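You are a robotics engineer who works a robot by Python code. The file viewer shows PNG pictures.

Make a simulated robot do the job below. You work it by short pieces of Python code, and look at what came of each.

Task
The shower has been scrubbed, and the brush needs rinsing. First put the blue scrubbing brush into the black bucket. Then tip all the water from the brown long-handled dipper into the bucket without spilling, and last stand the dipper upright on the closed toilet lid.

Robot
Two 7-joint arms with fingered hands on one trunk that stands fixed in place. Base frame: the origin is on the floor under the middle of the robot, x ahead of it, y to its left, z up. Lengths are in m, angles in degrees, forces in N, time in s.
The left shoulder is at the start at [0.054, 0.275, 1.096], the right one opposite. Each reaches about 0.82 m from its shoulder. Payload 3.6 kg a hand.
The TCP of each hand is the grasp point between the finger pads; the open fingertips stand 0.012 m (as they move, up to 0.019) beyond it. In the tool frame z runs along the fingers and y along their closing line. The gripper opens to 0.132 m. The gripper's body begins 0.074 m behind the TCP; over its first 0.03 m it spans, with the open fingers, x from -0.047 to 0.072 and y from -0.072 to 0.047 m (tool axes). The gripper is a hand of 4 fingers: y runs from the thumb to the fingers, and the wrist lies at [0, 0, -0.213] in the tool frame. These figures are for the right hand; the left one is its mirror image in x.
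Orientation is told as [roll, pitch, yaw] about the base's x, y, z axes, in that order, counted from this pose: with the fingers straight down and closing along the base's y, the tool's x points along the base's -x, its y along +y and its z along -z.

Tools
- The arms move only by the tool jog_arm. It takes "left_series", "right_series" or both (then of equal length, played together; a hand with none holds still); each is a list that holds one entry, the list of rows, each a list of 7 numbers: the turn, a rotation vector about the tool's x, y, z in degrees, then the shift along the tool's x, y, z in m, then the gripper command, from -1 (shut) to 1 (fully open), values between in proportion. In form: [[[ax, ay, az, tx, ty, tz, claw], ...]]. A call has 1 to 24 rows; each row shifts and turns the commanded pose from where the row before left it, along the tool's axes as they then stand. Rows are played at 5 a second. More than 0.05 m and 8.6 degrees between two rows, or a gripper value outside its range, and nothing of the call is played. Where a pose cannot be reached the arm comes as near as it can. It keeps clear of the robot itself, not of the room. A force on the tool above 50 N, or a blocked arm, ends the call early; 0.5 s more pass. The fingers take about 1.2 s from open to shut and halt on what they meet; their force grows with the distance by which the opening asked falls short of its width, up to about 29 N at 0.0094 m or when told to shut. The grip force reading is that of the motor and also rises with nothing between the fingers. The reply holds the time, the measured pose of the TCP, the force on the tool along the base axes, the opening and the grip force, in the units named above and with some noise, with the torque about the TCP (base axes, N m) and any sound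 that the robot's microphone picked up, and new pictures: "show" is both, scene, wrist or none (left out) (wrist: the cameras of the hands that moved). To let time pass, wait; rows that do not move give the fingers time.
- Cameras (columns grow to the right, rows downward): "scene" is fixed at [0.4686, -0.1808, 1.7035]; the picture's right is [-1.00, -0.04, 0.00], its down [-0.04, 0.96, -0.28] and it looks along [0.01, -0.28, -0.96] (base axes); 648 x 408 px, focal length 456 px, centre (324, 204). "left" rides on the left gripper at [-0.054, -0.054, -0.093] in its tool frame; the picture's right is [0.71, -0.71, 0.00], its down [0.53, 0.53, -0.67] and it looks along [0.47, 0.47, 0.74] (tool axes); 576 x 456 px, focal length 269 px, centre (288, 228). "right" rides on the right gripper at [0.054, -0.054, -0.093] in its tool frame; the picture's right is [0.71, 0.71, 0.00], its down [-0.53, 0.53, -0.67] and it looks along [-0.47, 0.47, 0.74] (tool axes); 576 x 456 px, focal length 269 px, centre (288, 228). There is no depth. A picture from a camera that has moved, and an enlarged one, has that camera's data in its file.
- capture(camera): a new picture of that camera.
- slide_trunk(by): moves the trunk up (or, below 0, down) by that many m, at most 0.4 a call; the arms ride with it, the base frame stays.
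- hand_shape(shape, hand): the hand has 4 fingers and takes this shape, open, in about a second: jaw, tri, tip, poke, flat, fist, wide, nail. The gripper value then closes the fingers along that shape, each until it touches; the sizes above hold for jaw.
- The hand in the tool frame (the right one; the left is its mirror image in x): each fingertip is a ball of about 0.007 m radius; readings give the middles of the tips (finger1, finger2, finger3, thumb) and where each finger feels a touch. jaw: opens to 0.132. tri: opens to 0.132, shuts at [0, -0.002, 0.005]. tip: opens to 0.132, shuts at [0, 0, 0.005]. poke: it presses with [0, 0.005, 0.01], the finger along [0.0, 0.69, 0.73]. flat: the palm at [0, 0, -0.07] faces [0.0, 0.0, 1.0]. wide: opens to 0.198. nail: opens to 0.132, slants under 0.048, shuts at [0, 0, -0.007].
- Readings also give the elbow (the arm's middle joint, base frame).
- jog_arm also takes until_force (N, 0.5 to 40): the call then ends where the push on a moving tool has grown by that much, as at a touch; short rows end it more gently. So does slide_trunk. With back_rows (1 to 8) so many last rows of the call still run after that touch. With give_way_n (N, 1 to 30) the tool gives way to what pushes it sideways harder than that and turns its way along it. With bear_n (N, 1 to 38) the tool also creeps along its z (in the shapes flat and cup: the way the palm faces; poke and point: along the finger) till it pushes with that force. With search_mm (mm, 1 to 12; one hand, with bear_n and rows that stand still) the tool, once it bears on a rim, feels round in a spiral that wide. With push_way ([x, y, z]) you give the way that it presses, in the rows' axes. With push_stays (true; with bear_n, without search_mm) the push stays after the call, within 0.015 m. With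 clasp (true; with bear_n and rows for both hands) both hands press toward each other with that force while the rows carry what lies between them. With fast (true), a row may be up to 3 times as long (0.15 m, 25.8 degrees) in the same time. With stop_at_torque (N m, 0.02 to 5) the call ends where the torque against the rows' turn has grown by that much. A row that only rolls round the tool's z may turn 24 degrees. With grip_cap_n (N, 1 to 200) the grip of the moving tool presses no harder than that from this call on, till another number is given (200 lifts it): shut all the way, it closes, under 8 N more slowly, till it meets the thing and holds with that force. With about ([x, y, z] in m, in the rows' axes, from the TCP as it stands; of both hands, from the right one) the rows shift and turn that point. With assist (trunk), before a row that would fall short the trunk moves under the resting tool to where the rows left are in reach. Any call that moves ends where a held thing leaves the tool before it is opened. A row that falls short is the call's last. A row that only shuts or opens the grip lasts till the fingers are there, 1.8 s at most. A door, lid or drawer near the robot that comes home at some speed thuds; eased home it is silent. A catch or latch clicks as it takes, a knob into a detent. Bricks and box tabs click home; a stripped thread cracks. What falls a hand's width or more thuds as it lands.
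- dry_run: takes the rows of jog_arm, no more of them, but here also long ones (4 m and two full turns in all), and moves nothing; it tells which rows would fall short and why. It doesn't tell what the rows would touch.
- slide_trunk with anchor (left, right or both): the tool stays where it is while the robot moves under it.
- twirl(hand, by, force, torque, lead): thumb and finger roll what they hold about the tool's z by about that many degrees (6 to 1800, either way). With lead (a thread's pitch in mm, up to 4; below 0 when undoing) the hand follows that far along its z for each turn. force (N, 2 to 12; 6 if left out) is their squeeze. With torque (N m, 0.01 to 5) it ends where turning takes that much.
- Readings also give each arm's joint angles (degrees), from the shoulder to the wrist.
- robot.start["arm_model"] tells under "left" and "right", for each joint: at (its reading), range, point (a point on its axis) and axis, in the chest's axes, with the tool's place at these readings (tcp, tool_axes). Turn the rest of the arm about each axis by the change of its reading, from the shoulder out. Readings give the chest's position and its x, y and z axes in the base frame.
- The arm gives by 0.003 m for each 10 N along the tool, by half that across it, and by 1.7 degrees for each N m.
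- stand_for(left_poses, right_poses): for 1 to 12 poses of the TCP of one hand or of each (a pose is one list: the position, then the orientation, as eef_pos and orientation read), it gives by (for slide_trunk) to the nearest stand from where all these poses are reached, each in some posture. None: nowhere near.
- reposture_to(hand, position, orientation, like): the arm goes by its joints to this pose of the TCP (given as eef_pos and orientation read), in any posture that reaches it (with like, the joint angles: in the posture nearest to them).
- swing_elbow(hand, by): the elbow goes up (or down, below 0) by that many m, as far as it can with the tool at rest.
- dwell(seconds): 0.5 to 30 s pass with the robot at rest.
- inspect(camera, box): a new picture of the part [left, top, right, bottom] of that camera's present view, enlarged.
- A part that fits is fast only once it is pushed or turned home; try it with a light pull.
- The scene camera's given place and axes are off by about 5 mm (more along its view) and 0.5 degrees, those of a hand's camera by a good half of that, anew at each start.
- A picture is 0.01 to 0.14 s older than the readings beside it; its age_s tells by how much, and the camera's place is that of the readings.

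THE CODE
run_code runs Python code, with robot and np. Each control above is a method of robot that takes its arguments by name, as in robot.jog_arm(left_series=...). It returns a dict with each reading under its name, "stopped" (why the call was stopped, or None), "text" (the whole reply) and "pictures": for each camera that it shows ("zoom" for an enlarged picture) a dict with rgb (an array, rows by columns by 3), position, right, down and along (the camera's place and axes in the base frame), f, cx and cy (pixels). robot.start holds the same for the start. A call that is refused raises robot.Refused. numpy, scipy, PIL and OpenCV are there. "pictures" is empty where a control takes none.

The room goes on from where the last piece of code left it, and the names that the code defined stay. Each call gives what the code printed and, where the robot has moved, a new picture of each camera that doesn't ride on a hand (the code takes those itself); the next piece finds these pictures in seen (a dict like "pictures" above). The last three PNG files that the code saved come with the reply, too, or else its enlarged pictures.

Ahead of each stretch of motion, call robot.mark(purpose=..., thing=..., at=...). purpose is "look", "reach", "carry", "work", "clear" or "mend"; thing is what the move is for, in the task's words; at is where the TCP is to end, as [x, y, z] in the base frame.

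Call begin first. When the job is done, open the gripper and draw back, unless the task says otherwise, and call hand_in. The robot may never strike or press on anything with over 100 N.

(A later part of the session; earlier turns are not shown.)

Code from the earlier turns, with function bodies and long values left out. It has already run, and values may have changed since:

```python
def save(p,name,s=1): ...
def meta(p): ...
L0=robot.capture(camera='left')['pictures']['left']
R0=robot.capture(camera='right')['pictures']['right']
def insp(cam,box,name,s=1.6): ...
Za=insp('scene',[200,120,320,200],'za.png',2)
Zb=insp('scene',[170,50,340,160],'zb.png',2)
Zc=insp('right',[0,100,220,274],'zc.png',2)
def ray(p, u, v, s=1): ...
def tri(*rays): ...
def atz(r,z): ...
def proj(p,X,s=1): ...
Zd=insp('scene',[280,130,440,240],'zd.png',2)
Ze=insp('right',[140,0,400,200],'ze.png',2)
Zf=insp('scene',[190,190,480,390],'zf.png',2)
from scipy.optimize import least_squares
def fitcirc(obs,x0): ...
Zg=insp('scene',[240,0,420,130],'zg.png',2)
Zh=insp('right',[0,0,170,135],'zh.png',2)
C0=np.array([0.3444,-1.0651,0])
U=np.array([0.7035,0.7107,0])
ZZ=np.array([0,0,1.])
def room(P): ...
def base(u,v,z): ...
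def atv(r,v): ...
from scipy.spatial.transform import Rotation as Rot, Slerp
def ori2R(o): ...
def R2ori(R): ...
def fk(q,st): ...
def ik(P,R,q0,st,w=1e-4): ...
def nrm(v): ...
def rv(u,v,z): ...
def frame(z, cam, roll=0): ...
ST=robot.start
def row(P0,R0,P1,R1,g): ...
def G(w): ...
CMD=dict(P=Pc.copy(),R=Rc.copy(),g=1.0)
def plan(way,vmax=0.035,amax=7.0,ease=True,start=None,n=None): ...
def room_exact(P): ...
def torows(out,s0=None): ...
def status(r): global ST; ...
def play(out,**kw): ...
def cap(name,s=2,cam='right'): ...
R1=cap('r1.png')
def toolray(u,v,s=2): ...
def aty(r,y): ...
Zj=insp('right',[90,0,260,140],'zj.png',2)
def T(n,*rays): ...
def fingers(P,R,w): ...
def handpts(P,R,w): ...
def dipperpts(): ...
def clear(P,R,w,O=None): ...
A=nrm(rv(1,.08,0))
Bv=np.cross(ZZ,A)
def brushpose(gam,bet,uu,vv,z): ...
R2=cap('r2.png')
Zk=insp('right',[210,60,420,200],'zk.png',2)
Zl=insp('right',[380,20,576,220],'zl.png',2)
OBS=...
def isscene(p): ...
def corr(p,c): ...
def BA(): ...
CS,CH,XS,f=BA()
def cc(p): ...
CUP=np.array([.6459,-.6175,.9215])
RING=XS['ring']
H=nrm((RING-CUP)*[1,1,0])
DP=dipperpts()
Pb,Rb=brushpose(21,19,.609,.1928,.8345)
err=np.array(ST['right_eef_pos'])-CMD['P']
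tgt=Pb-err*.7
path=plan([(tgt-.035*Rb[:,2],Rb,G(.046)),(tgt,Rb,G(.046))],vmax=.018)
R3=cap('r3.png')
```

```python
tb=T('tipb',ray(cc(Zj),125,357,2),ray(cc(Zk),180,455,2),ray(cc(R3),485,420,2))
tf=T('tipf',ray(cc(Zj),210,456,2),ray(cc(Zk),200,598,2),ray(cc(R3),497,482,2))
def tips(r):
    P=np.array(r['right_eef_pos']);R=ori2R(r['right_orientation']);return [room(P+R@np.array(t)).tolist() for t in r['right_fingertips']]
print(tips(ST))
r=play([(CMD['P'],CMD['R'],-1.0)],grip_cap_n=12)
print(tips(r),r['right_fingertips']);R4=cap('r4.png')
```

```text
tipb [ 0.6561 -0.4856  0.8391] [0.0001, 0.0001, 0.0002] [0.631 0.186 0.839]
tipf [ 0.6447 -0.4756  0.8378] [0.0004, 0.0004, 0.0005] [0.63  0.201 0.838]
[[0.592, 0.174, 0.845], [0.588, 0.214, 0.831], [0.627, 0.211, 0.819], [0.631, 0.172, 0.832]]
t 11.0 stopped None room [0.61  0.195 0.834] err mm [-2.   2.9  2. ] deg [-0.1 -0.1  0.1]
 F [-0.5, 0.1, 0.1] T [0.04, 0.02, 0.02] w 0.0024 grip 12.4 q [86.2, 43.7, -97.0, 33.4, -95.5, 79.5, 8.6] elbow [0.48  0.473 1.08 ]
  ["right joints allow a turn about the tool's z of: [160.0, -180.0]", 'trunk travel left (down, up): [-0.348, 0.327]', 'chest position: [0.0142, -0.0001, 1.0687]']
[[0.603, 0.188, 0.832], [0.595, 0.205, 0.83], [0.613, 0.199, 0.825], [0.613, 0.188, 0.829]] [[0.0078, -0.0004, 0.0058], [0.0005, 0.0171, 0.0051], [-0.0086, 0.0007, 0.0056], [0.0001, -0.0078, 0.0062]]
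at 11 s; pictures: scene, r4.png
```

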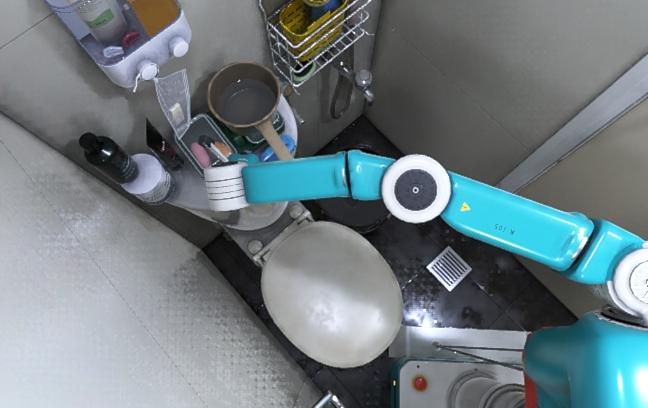

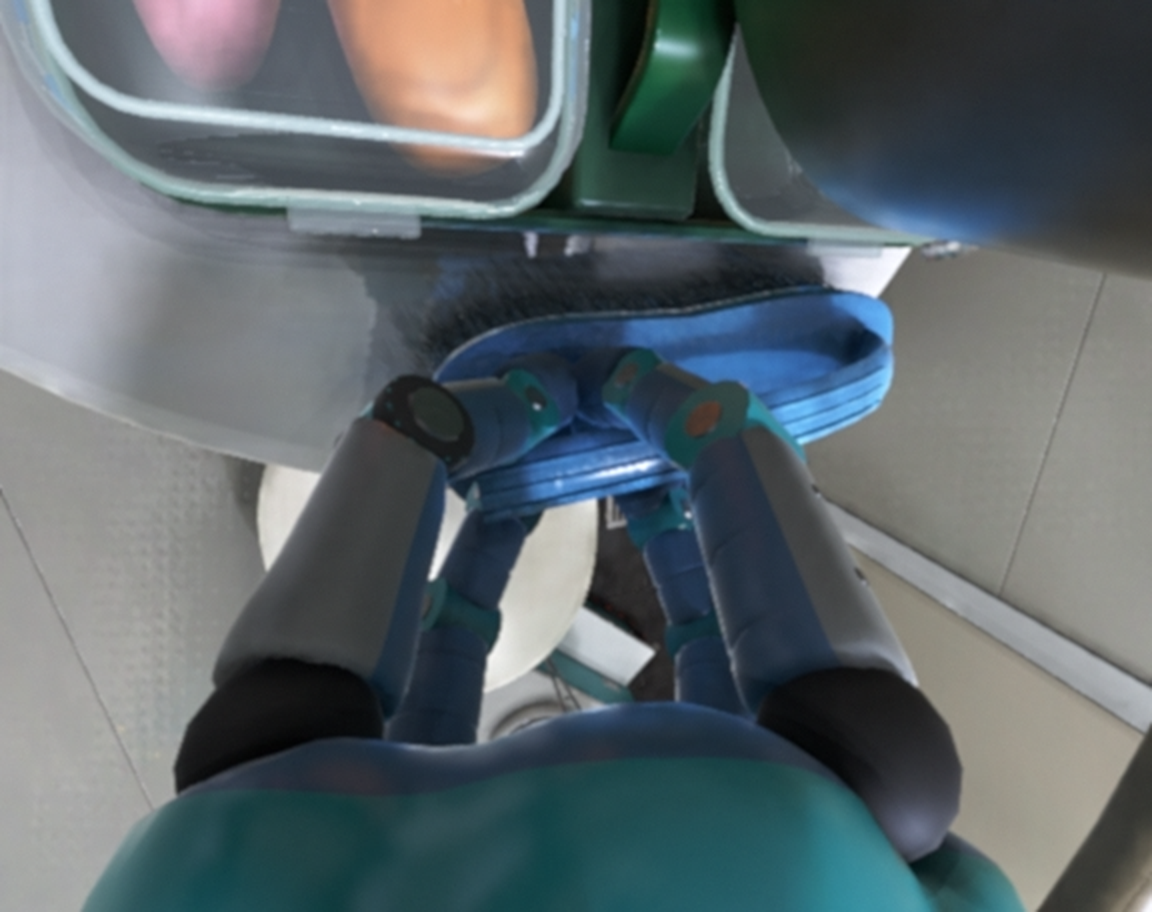

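```python
print([l for l in ST['text'].split('\n') if l.startswith('right')])
robot.mark(purpose='carry',thing='blue scrubbing brush into the black bucket',at=[float(x) for x in base(.36,.28,.33)])
P0=CMD['P'];R0_=CMD['R']
path=plan([(P0+rv(.002,.004,.012),R0_,-1),(P0+rv(.006,.014,.022),R0_,-1)],vmax=.008)
r=play(path)
print(r['right_fingertips'],[l for l in ST['text'].split('\n') if 'touch' in l]);R5=cap('r5.png')
```

```text
['right_eef_pos: [0.6345, -0.4946, 0.834]', 'right_orientation: [-0.3, 27.4, 91.5]', 'right_force: [-0.5, 0.1, 0.1]', 'right_mean force: [0.16, -0.09, 0.74]', 'right_ft_torque: [0.04, 0.02, 0.02]', 'right_width: 0.0024', 'right_finger_force: 12.4', 'right_shape: jaw', 'right_fingertips: [[0.0078, -0.0004, 0.0058], [0.0005, 0.0171, 0.0051], [-0.0086, 0.0007, 0.0056], [0.0001, -0.0078, 0.0062]]', 'right_touch: [[0.0082, 0.0018, 0.0017], [0.0006, 0.0121, 0.006], [-0.0068, 0.0026, 0.0118], [-0.0046, -0.0118, -0.012]]', 'right_joint angles: [86.2, 43.7, -97.0, 33.4, -95.5, 79.5, 8.6]', 'right_elbow: [0.3463, -0.3909, 1.0803]', "right joints allow a turn about the tool's z of: [160.0, -180.0]"]
t 12.5 stopped None room [0.615 0.206 0.855] err mm [-0.6  0.2  0.6] deg [-0.  -0.1  0. ]
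 F [0.6, 1.0, -0.5] T [0.03, 0.0, 0.04] w 0.0048 grip 11.9 q [88.9, 47.1, -97.1, 41.7, -95.8, 82.1, 13.0] elbow [0.467 0.47  1.099]
  ["right joints allow a turn about the tool's z of: [160.0, -180.0]", 'trunk travel left (down, up): [-0.348, 0.327]', 'chest position: [0.0143, -0.0001, 1.0687]']
[[0.0056, -0.0002, 0.0047], [-0.0002, 0.0161, 0.0047], [-0.0062, -0.0003, 0.0049], [0.0004, -0.0057, 0.0038]] ['right_touch: [-, [-0.0003, 0.0131, 0.0044], [-0.0186, -0.0024, -0.0143], -]']
at 12 s; pictures: scene, r5.png
```

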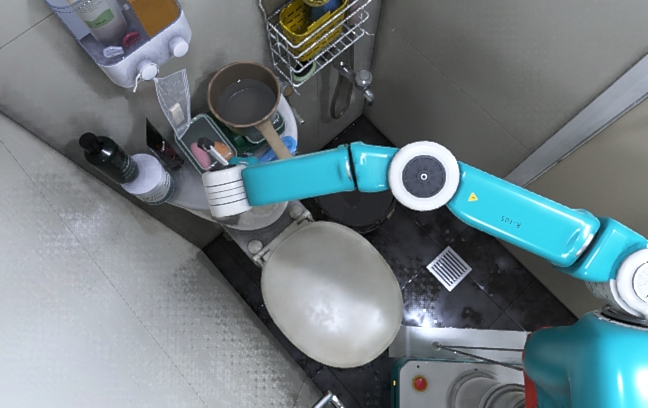

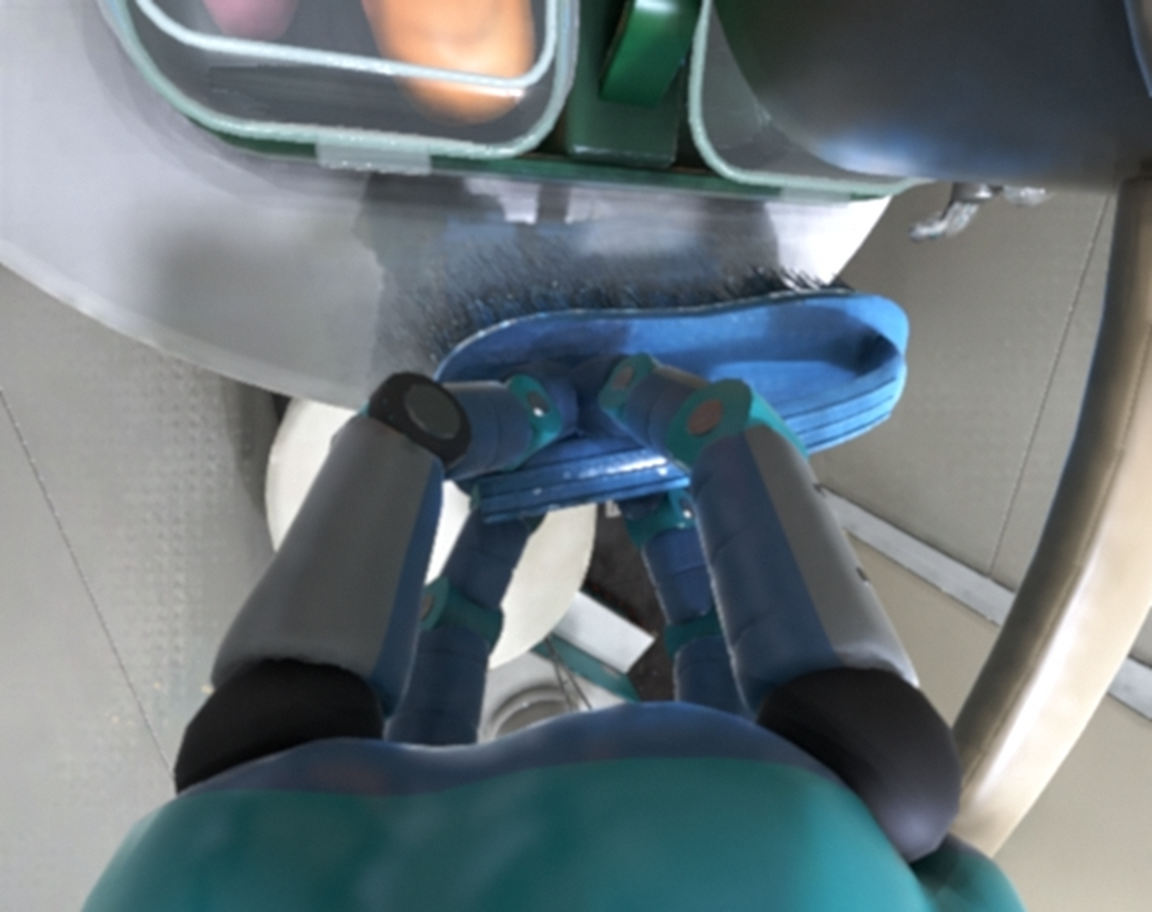

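```python
Zm=insp('right',[400,60,576,456],'zm.png',2)
Rz=lambda a: Rot.from_euler('z',a,degrees=True).as_matrix()
BUCK=np.array([.3893,-.6405,.325]);print(room(BUCK))
R0_=CMD['R'];Rk=Rz(35)@R0_
off=Rz(35)@(-A*.043)
over=BUCK-off;over[2]=.665
way=[(base(.634,.30,.856),R0_,-1),(base(.615,.385,.84),Rz(6)@R0_,-1),(base(.50,.395,.77),Rz(20)@R0_,-1),(over,Rk,-1)]
path=plan(way,vmax=.031)
def brushpts(P,R):
    L=np.array([[u,v,z] for u in np.linspace(-.118,.03,8) for v in(-.03,0,.03) for z in(-.055,-.02,.012)])
    return P+(R@R0_.T@(L@np.stack([A,Bv,ZZ])).T).T
q=np.array(ST['right_joint angles'])
for p,r,g in path:
    q,e,a,pts=ik(p,r,q,ST)
    print(room(p),round(clear(p,r,.01),3),round(np.linalg.norm(brushpts(p,r)[:,None]-DP[None],axis=2).min(),3),np.round(q),room(pts[3]))
print(len(path),robot.dry_run(right_series=[torows(path)])['text'])
```

```text
zm.png {'position': [0.6843, -0.4861, 0.9619], 'right': [-0.6903, -0.6489, 0.32], 'down': [-0.5503, 0.758, 0.3501], 'along': [-0.4698, 0.0656, -0.8804], 'f': 309.6, 'cx': 244.4, 'cy': 193.5, 'age_s': 0.025, 'rgb': (456, 576, 3)}
[0.333 0.267 0.325]
[0.621 0.221 0.855] 0.023 0.023 [ 89.  48. -97.  46. -96.  83.  16.] [0.464 0.467 1.102]
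[0.626 0.238 0.855] 0.025 0.039 [ 90.  49. -97.  52. -96.  84.  21.] [0.458 0.465 1.108]
[0.63  0.256 0.856] 0.025 0.04 [ 91.  51. -98.  58. -97.  85.  25.] [0.451 0.463 1.114]
[0.633 0.275 0.856] 0.03 0.04 [ 92.  52. -98.  64. -97.  86.  30.] [0.445 0.462 1.12 ]
[0.634 0.297 0.856] 0.032 0.04 [ 92.  54. -98.  70. -97.  87.  34.] [0.439 0.46  1.125]
[0.632 0.325 0.855] 0.03 0.041 [ 93.  56. -98.  79. -97.  88.  40.] [0.429 0.459 1.131]
[0.627 0.359 0.85 ] 0.045 0.048 [ 93.  58. -98.  89. -98.  88.  45.] [0.418 0.457 1.136]
[0.618 0.383 0.842] 0.062 0.064 [  93.   60.  -98.   96. -100.   88.   49.] [0.408 0.455 1.137]
[0.603 0.388 0.832] 0.061 0.075 [  92.   62.  -99.  101. -102.   86.   50.] [0.393 0.453 1.136]
[0.575 0.392 0.815] 0.045 0.093 [  90.   67. -101.  108. -106.   83.   49.] [0.368 0.451 1.133]
[0.541 0.394 0.796] 0.038 0.115 [  88.   72. -103.  114. -112.   80.   49.] [0.338 0.451 1.129]
[0.509 0.395 0.776] 0.039 0.138 [  85.   76. -106.  118. -118.   76.   48.] [0.31  0.453 1.125]
[0.484 0.394 0.759] 0.05 0.158 [  82.   79. -108.  120. -123.   73.   47.] [0.29  0.456 1.121]
[0.462 0.387 0.743] 0.063 0.175 [  80.   82. -110.  121. -128.   69.   45.] [0.273 0.46  1.118]
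[0.443 0.376 0.729] 0.077 0.191 [  77.   84. -111.  119. -131.   64.   42.] [0.26  0.463 1.115]
[0.425 0.363 0.715] 0.092 0.207 [  75.   86. -112.  117. -134.   59.   40.] [0.25  0.466 1.112]
[0.41  0.349 0.703] 0.107 0.219 [  74.   86. -113.  114. -136.   55.   37.] [0.243 0.468 1.109]
[0.397 0.335 0.692] 0.121 0.221 [  72.   87. -114.  110. -137.   50.   35.] [0.24  0.47  1.106]
[0.386 0.321 0.683] 0.134 0.223 [  71.   87. -115.  107. -138.   46.   33.] [0.238 0.47  1.103]
[0.376 0.308 0.674] 0.142 0.225 [  69.   86. -116.  103. -138.   42.   31.] [0.238 0.47  1.099]
[0.366 0.294 0.665] 0.139 0.227 [  68.   86. -116.   99. -138.   39.   29.] [0.239 0.469 1.094]
21 every row is in reach
right fingertips at the last pose, as now bent (base frame): [[0.396, -0.602, 0.665], [0.381, -0.607, 0.661], [0.39, -0.593, 0.658], [0.398, -0.594, 0.662]]
at 12 s; pictures: scene, zm.png
```

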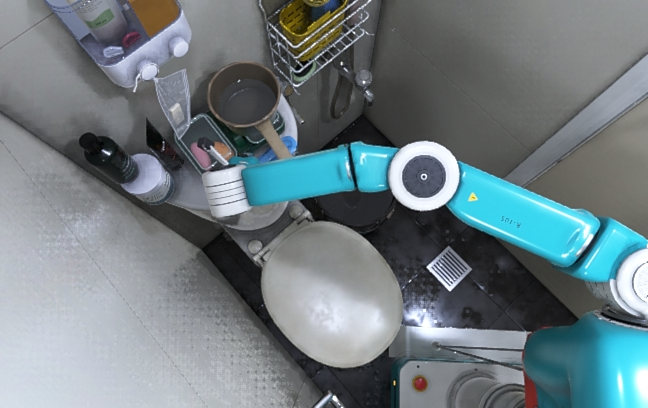

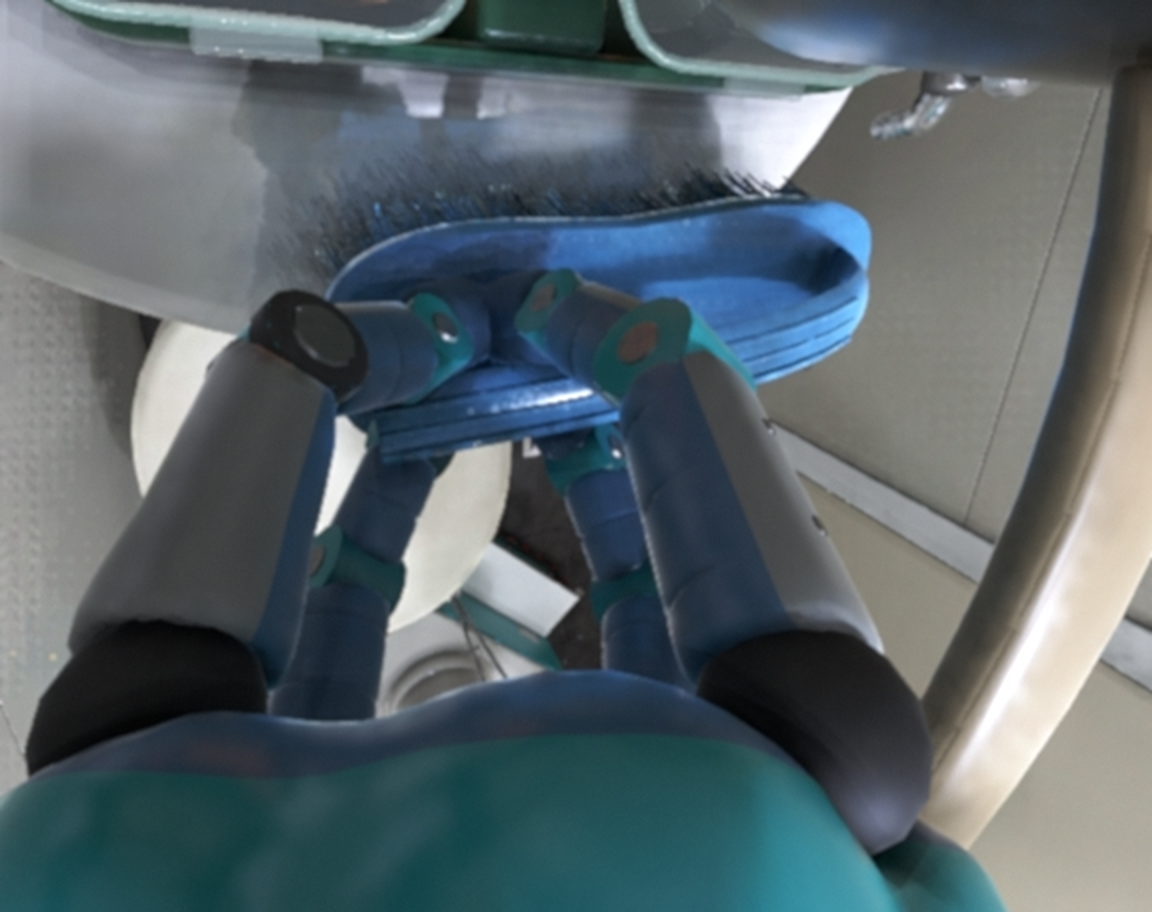

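```python
TAP=T('tap tip',ray(cc(Zg),900,662,2),ray(cc(Zm),876,130,2))
d=min(np.linalg.norm(brushpts(over-ZZ*s,Rk)-TAP,axis=1).min() for s in np.linspace(0,.3,16));print('tap clearance',d)
if d>.04:
    r=play(path);print(r['right_fingertips'],[l for l in ST['text'].split('\n') if 'touch' in l]);R6=cap('r6.png')
```

```text
tap tip [ 0.3735 -0.7873  0.5792] [0.0016, 0.0016] [0.218 0.175 0.579]
tap clearance 0.07270473404894996
t 17.3 stopped None room [0.365 0.296 0.666] err mm [-2.3 -0.4  1.4] deg [ 0.1 -0.1  0.1]
 F [-0.3, -0.8, -0.3] T [0.05, -0.01, -0.01] w 0.0057 grip 12.3 q [67.5, 85.4, -116.0, 99.2, -138.5, 38.3, 29.4] elbow [0.235 0.468 1.099]
  ["right joints allow a turn about the tool's z of: [160.0, -220.0]", 'trunk travel left (down, up): [-0.348, 0.327]', 'chest position: [0.0139, 0.0006, 1.0744]']
[[0.0056, -0.0002, 0.0047], [-0.0002, 0.0152, 0.0046], [-0.006, 0.0003, 0.0046], [0.0004, -0.0057, 0.0038]] ['right_touch: [-, [0.0003, 0.011, 0.0044], [-0.0047, 0.0009, 0.0076], -]']
at 17 s; pictures: scene, r6.png
```

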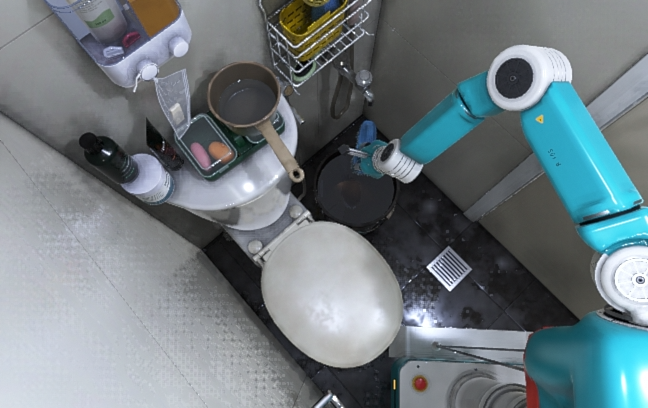

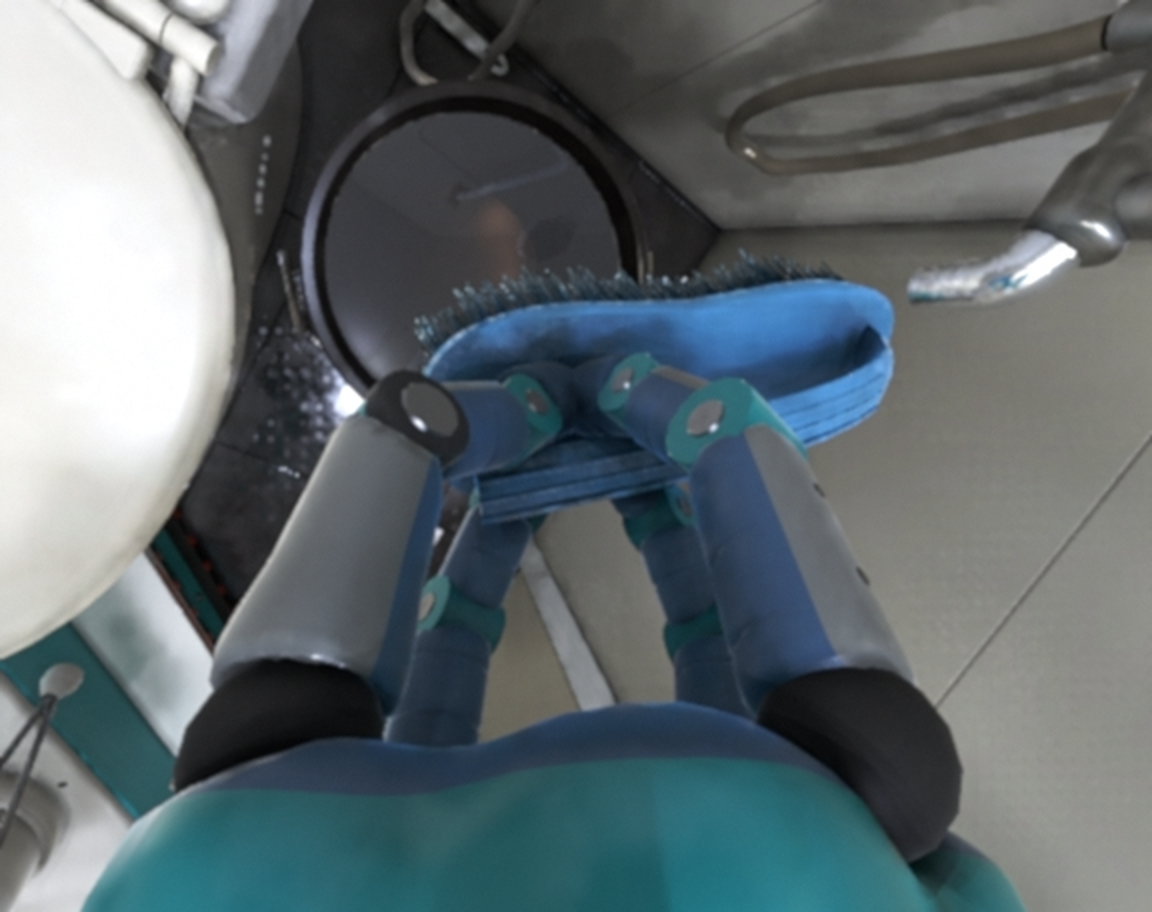

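```python
L1=cap('l1.png',2,'left')
Zn=insp('scene',[250,340,430,408],'zn.png',1.5)
save(R0,'r0b.png',2)
print(room(ST['left_eef_pos']),room(ST['left_elbow']))
print(room(atz(ray(R1,516,500,2),0)),room(atz(ray(R1,520,700,2),0)))
```

```text
zn.png {'position': [0.4686, -0.1808, 1.7035], 'right': [-0.9991, -0.0414, 0.0], 'down': [-0.0398, 0.9604, -0.2756], 'along': [0.0114, -0.2754, -0.9613], 'f': 1642.6, 'cx': 266.4, 'cy': -326.4, 'age_s': 0.08, 'rgb': (408, 648, 3)}
[0.718 0.787 1.081] [0.949 0.939 1.214]
[0.87  0.819 0.   ] [1.234 1.36  0.   ]
at 17 s; pictures: l1.png, zn.png, r0b.png
```

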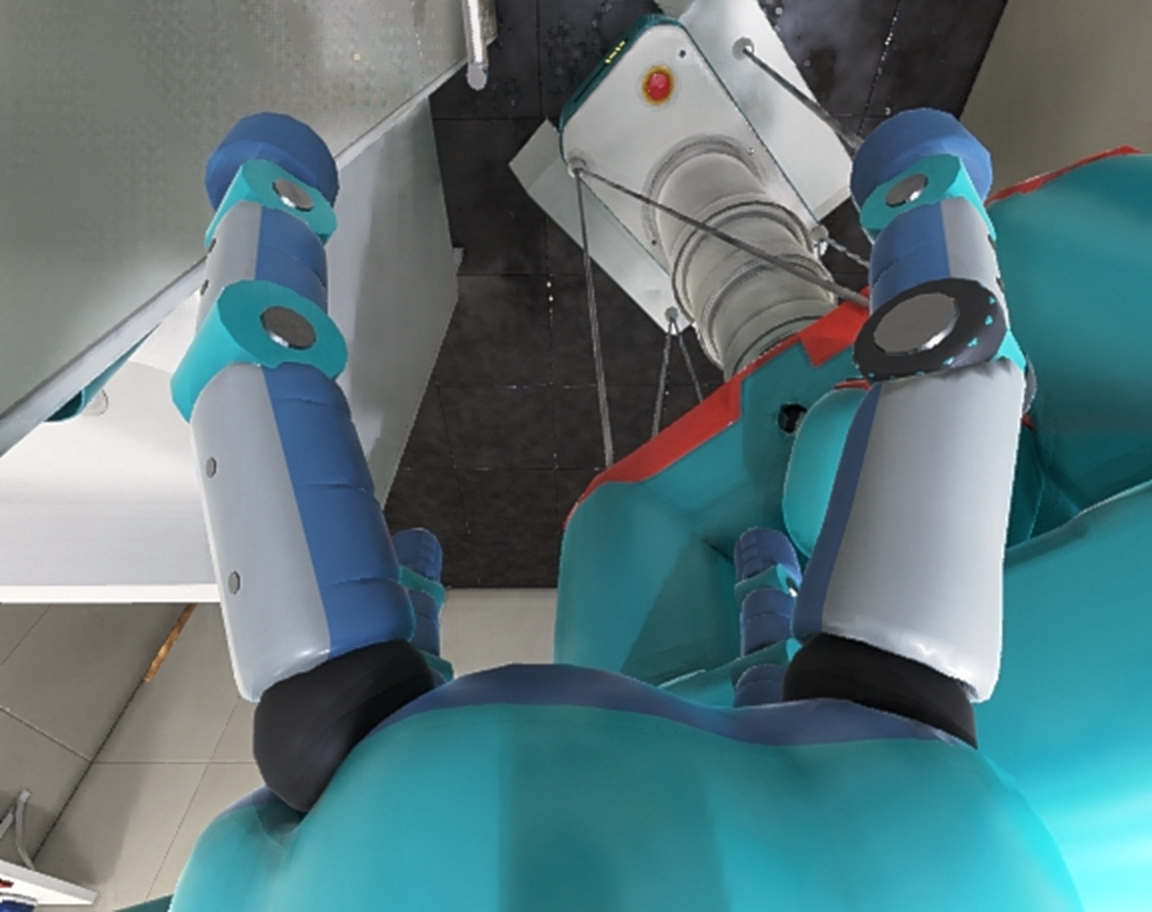

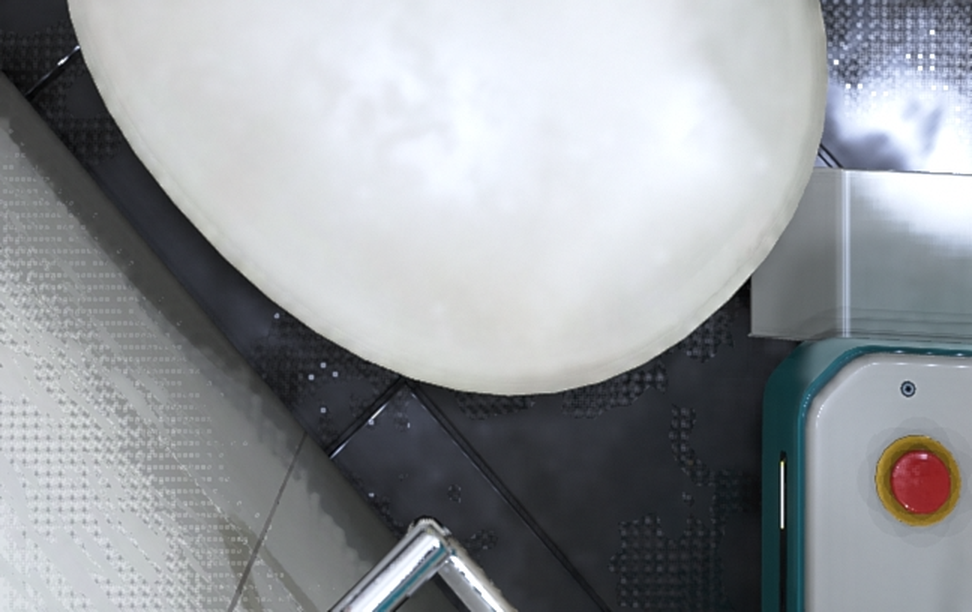

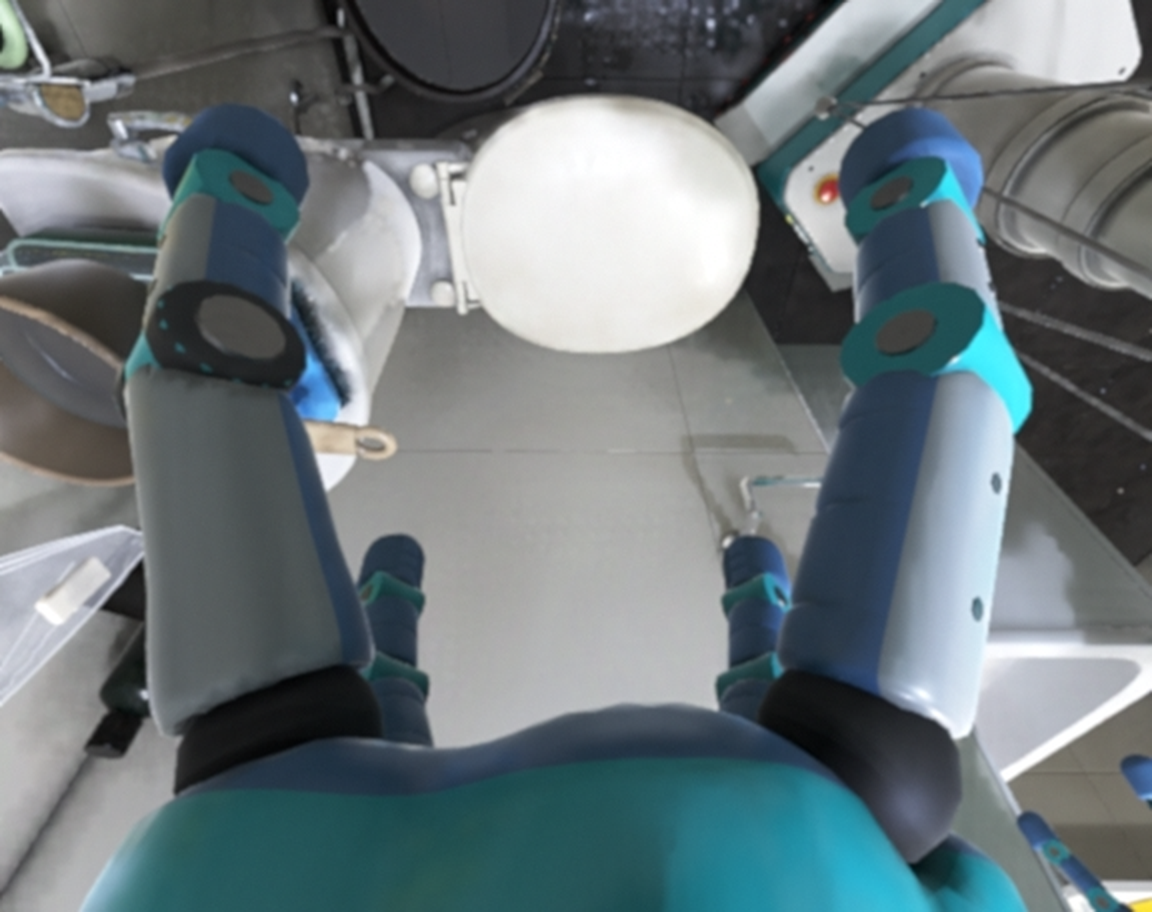

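```python
def atu(r,u):
    o,d=r;t=(u-(o-C0)@U)/(d@U);return o+t*d
print('partition foot',room(atz(ray(L1,468,62,2),0)),room(atz(ray(L1,430,95,2),0)))
for uv in[(200,262),(0,418),(0,455),(160,325)]: print('edge',uv,room(atu(ray(L1,*uv,2),.84)))
for uv in[(790,375),(825,445),(975,740),(1015,810)]: print('edge R0',uv,room(atu(ray(cc(R0),*uv,2),.84)))
hc=T('holder corner',ray(cc(Zn),428,532,1.5),ray(cc(R0),746,483,2),ray(cc(R1),487,655,2))
print('holder end',room(atz(ray(L1,477,76,2),hc[2])))
print('cabinet foot',room(atz(ray(L1,458,298,2),0)),room(atz(ray(L1,452,250,2),0)))
for z in(.75,.8,.85,.9): print(z,'sink far edge',room(atz(ray(L1,0,600,2),z)),room(atz(ray(L1,218,600,2),z)),'R0 sink',room(atz(ray(R0,990,635,2),z)),room(atz(ray(R0,1150,632,2),z)),room(atz(ray(R0,1010,775,2),z)))
AML=robot.start['arm_model']['left'];Cp=np.array(ST['chest position']);Ca=np.array(ST['chest axes']).T
print([room(Cp+Ca@np.array(p)).tolist() for p in AML['point']])
for zt in(.45,.40,.35,.30):
    print(zt,robot.stand_for(right_poses=[list(np.r_[over[:2],zt])+list(R2ori(Rk))])['text'])
```

```text
partition foot [0.91  0.828 0.   ] [0.986 0.876 0.   ]
edge (200, 262) [0.84  0.779 1.004]
edge (0, 418) [0.84  0.779 1.085]
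edge (0, 455) [0.84  0.785 1.09 ]
edge (160, 325) [0.84  0.786 1.032]
edge R0 (790, 375) [0.84  0.778 0.426]
edge R0 (825, 445) [0.84  0.775 0.605]
edge R0 (975, 740) [0.84  0.771 0.999]
edge R0 (1015, 810) [0.84  0.774 1.052]
holder corner [ 0.4564 -0.0662  0.7337] [0.0008, 0.0012, 0.0014] [0.789 0.623 0.734]
holder end [0.785 0.762 0.734]
cabinet foot [0.994 1.272 0.   ] [0.991 1.16  0.   ]
0.75 sink far edge [1.526 1.359 0.75 ] [1.221 1.361 0.75 ] R0 sink [1.107 1.063 0.75 ] [1.099 1.306 0.75 ] [1.736 1.431 0.75 ]
0.8 sink far edge [1.431 1.283 0.8  ] [1.162 1.284 0.8  ] R0 sink [1.018 0.99  0.8  ] [1.012 1.204 0.8  ] [1.575 1.315 0.8  ]
0.85 sink far edge [1.336 1.206 0.85 ] [1.103 1.207 0.85 ] R0 sink [0.93  0.916 0.85 ] [0.924 1.102 0.85 ] [1.414 1.199 0.85 ]
0.9 sink far edge [1.241 1.13  0.9  ] [1.044 1.131 0.9  ] R0 sink [0.841 0.842 0.9  ] [0.837 1.001 0.9  ] [1.253 1.083 0.9  ]
[[0.691, 1.122, 1.075], [0.748, 1.15, 1.1], [0.814, 1.092, 1.131], [0.949, 0.939, 1.215], [0.886, 0.876, 1.251], [0.718, 0.789, 1.301], [0.718, 0.789, 1.246]]
0.45 by: -0.2
0.4 by: -0.2
0.35 by: -0.2
0.3 by: -0.3
at 17 s; pictures: scene
```

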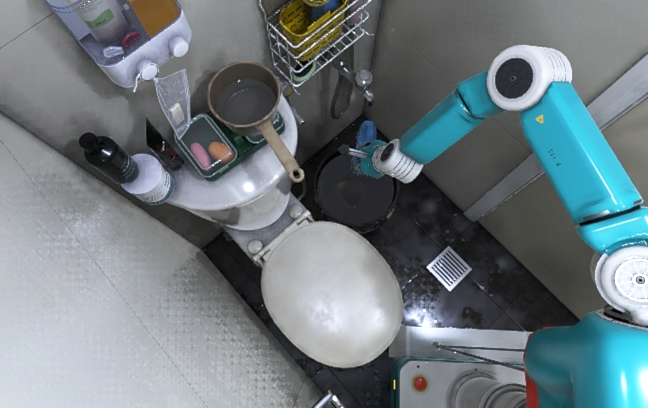

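```python
r=robot.slide_trunk(by=-0.2)
CMD['P']=CMD['P']-ZZ*.2;status(r)
print(r['chest axes'],room(r['left_eef_pos']),room(r['left_elbow']),r['left_force'],r['left_orientation'])
R7=cap('r7.png')
```

```text
t 20.9 stopped None room [0.366 0.297 0.467] err mm [-2.7  1.6  2. ] deg [ 0.2  0.1 -0. ]
 F [0.9, -0.5, -1.0] T [0.05, -0.01, -0.05] w 0.005 grip 11.8 q [34.2, 94.1, -66.1, 107.0, -140.7, 46.3, 20.5] elbow [0.199 0.477 0.873]
  ['trunk travel left (down, up): [-0.148, 0.527]', 'chest position: [0.0536, -0.0008, 0.8721]']
[[0.9685, 0.0001, -0.2488], [0.0, 1.0, 0.0001], [0.2488, -0.0001, 0.9685]] [0.719 0.788 0.883] [0.97  0.896 1.004] [-0.2, 0.2, 0.3] [0.1, 0.2, 0.2]
at 21 s; pictures: scene, r7.png
```

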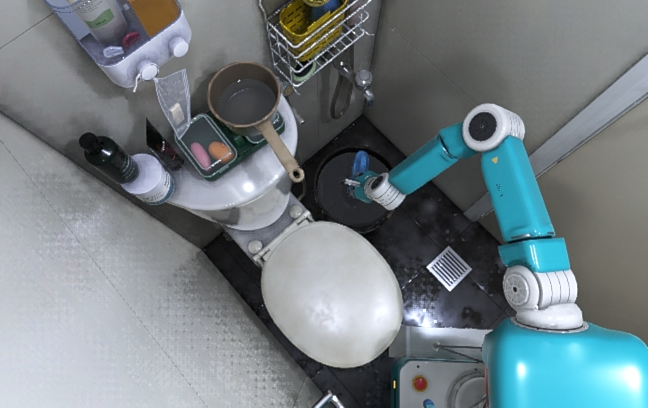

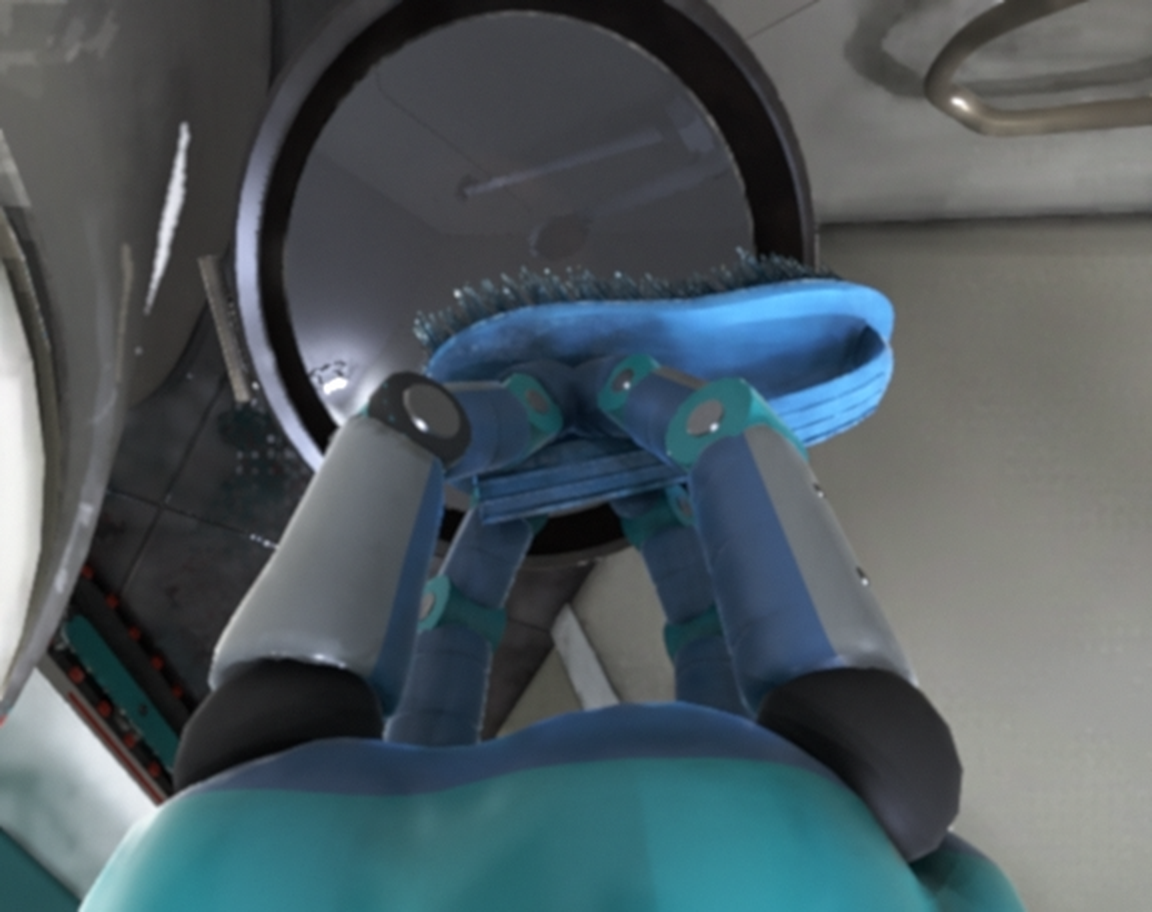

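```python
rimobs=[(cc(Zd),[(301,420),(620,110),(940,400),(620,720),(400,190),(850,200),(380,620),(850,630)],2),(cc(Ze),[(135,10),(200,130),(300,205),(400,226),(500,200),(590,90),(610,20)],2),(cc(Zk),[(420,765),(560,836),(700,812)],2),
 (cc(R6),[(301,260),(470,81),(340,145),(620,160)],2),(cc(R7),[(235,250),(270,90),(330,10),(720,12),(790,125),(816,235),(270,410),(570,568)],2)]
b,e=fitcirc(rimobs,[.38,-.63,.3,.13]);print(b,e,room(b[:3]));BUCK=b[:3].copy()
wobs=[(cc(Zd),[(335,420),(610,166),(900,440),(420,238),(800,240),(850,595)],2),(cc(Ze),[(172,0),(230,105),(300,168),(390,196),(480,175),(560,90),(593,0)],2),(cc(R6),[(326,260),(470,112),(590,180)],2),(cc(R7),[(283,260),(330,115),(420,35),(520,11),(650,55),(730,155),(753,245),(320,400)],2)]
print(fitcirc(wobs,[.38,-.63,.3,.13]))
dn=CMD['P'].copy();dn[2]=.305
path=plan([(dn,Rk,-1)],vmax=.025)
print(robot.dry_run(right_series=[torows(path)])['text'])
bp=brushpts(dn,Rk);print(np.hypot(*(bp-BUCK)[:,:2].T).max())
rimP=np.array([BUCK+[r_*np.cos(a),r_*np.sin(a),0] for a in np.linspace(0,6.283,100) for r_ in(.123,.137)])
print(clear(dn,Rk,.06,rimP))
```

```text
[ 0.3895 -0.6412  0.3262  0.1379] 0.0043 [0.333 0.266 0.326]
(array([ 0.3904, -0.6402,  0.2932,  0.124 ]), np.float64(0.0023))
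every row is in reach
right fingertips at the last pose, as now bent (base frame): [[0.397, -0.602, 0.305], [0.382, -0.607, 0.301], [0.391, -0.593, 0.299], [0.398, -0.594, 0.302]]
0.08024553927168045
0.006744708826191891
at 21 s; pictures: scene
```

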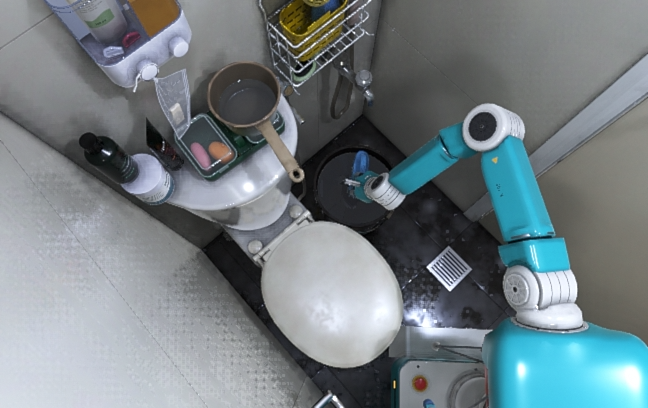

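```python
dn[:2]=BUCK[:2]+nrm((CMD['P']-BUCK)[:2])*.025;dn[2]=.305
print(clear(dn,Rk,.066,rimP),np.hypot(*(brushpts(dn,Rk)-BUCK)[:,:2].T).max())
path=plan([(dn,Rk,-1)],vmax=.025)
r=play(path)
R8=cap('r8.png')
if not r['stopped'] and np.linalg.norm(r['right_force'])<4:
    robot.mark(purpose='clear',thing='blue scrubbing brush',at=[float(x) for x in dn+ZZ*.12])
    r=play([(dn,Rk,G(.066))]);R9=cap('r9.png')
```

```text
0.022167052383512142 0.09776552466276801
t 23.9 stopped None room [0.353 0.283 0.306] err mm [-0.1  0.8  1. ] deg [ 0.2  0.1 -0. ]
 F [-0.2, 0.4, -0.1] T [-0.05, 0.0, -0.02] w 0.0056 grip 8.6 q [29.7, 68.3, -67.7, 73.4, -151.3, 34.6, 18.6] elbow [0.244 0.486 0.735]
  ["right joints allow a turn about the tool's z of: [210.0, -240.0]", 'trunk travel left (down, up): [-0.148, 0.527]', 'chest position: [0.0535, -0.0007, 0.8721]']
t 24.9 stopped None room [0.353 0.283 0.306] err mm [0.2 0.9 0.6] deg [ 0.2  0.1 -0. ]
 F [0.0, -1.1, -0.1] T [0.01, 0.02, -0.02] w 0.0654 grip 0.1 q [29.7, 68.3, -67.8, 73.3, -151.2, 34.5, 18.5] elbow [0.244 0.486 0.735]
  ["right joints allow a turn about the tool's z of: [210.0, -240.0]", 'trunk travel left (down, up): [-0.148, 0.527]', 'chest position: [0.0536, -0.0007, 0.8721]']
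at 25 s; pictures: scene, r8.png, r9.png
```

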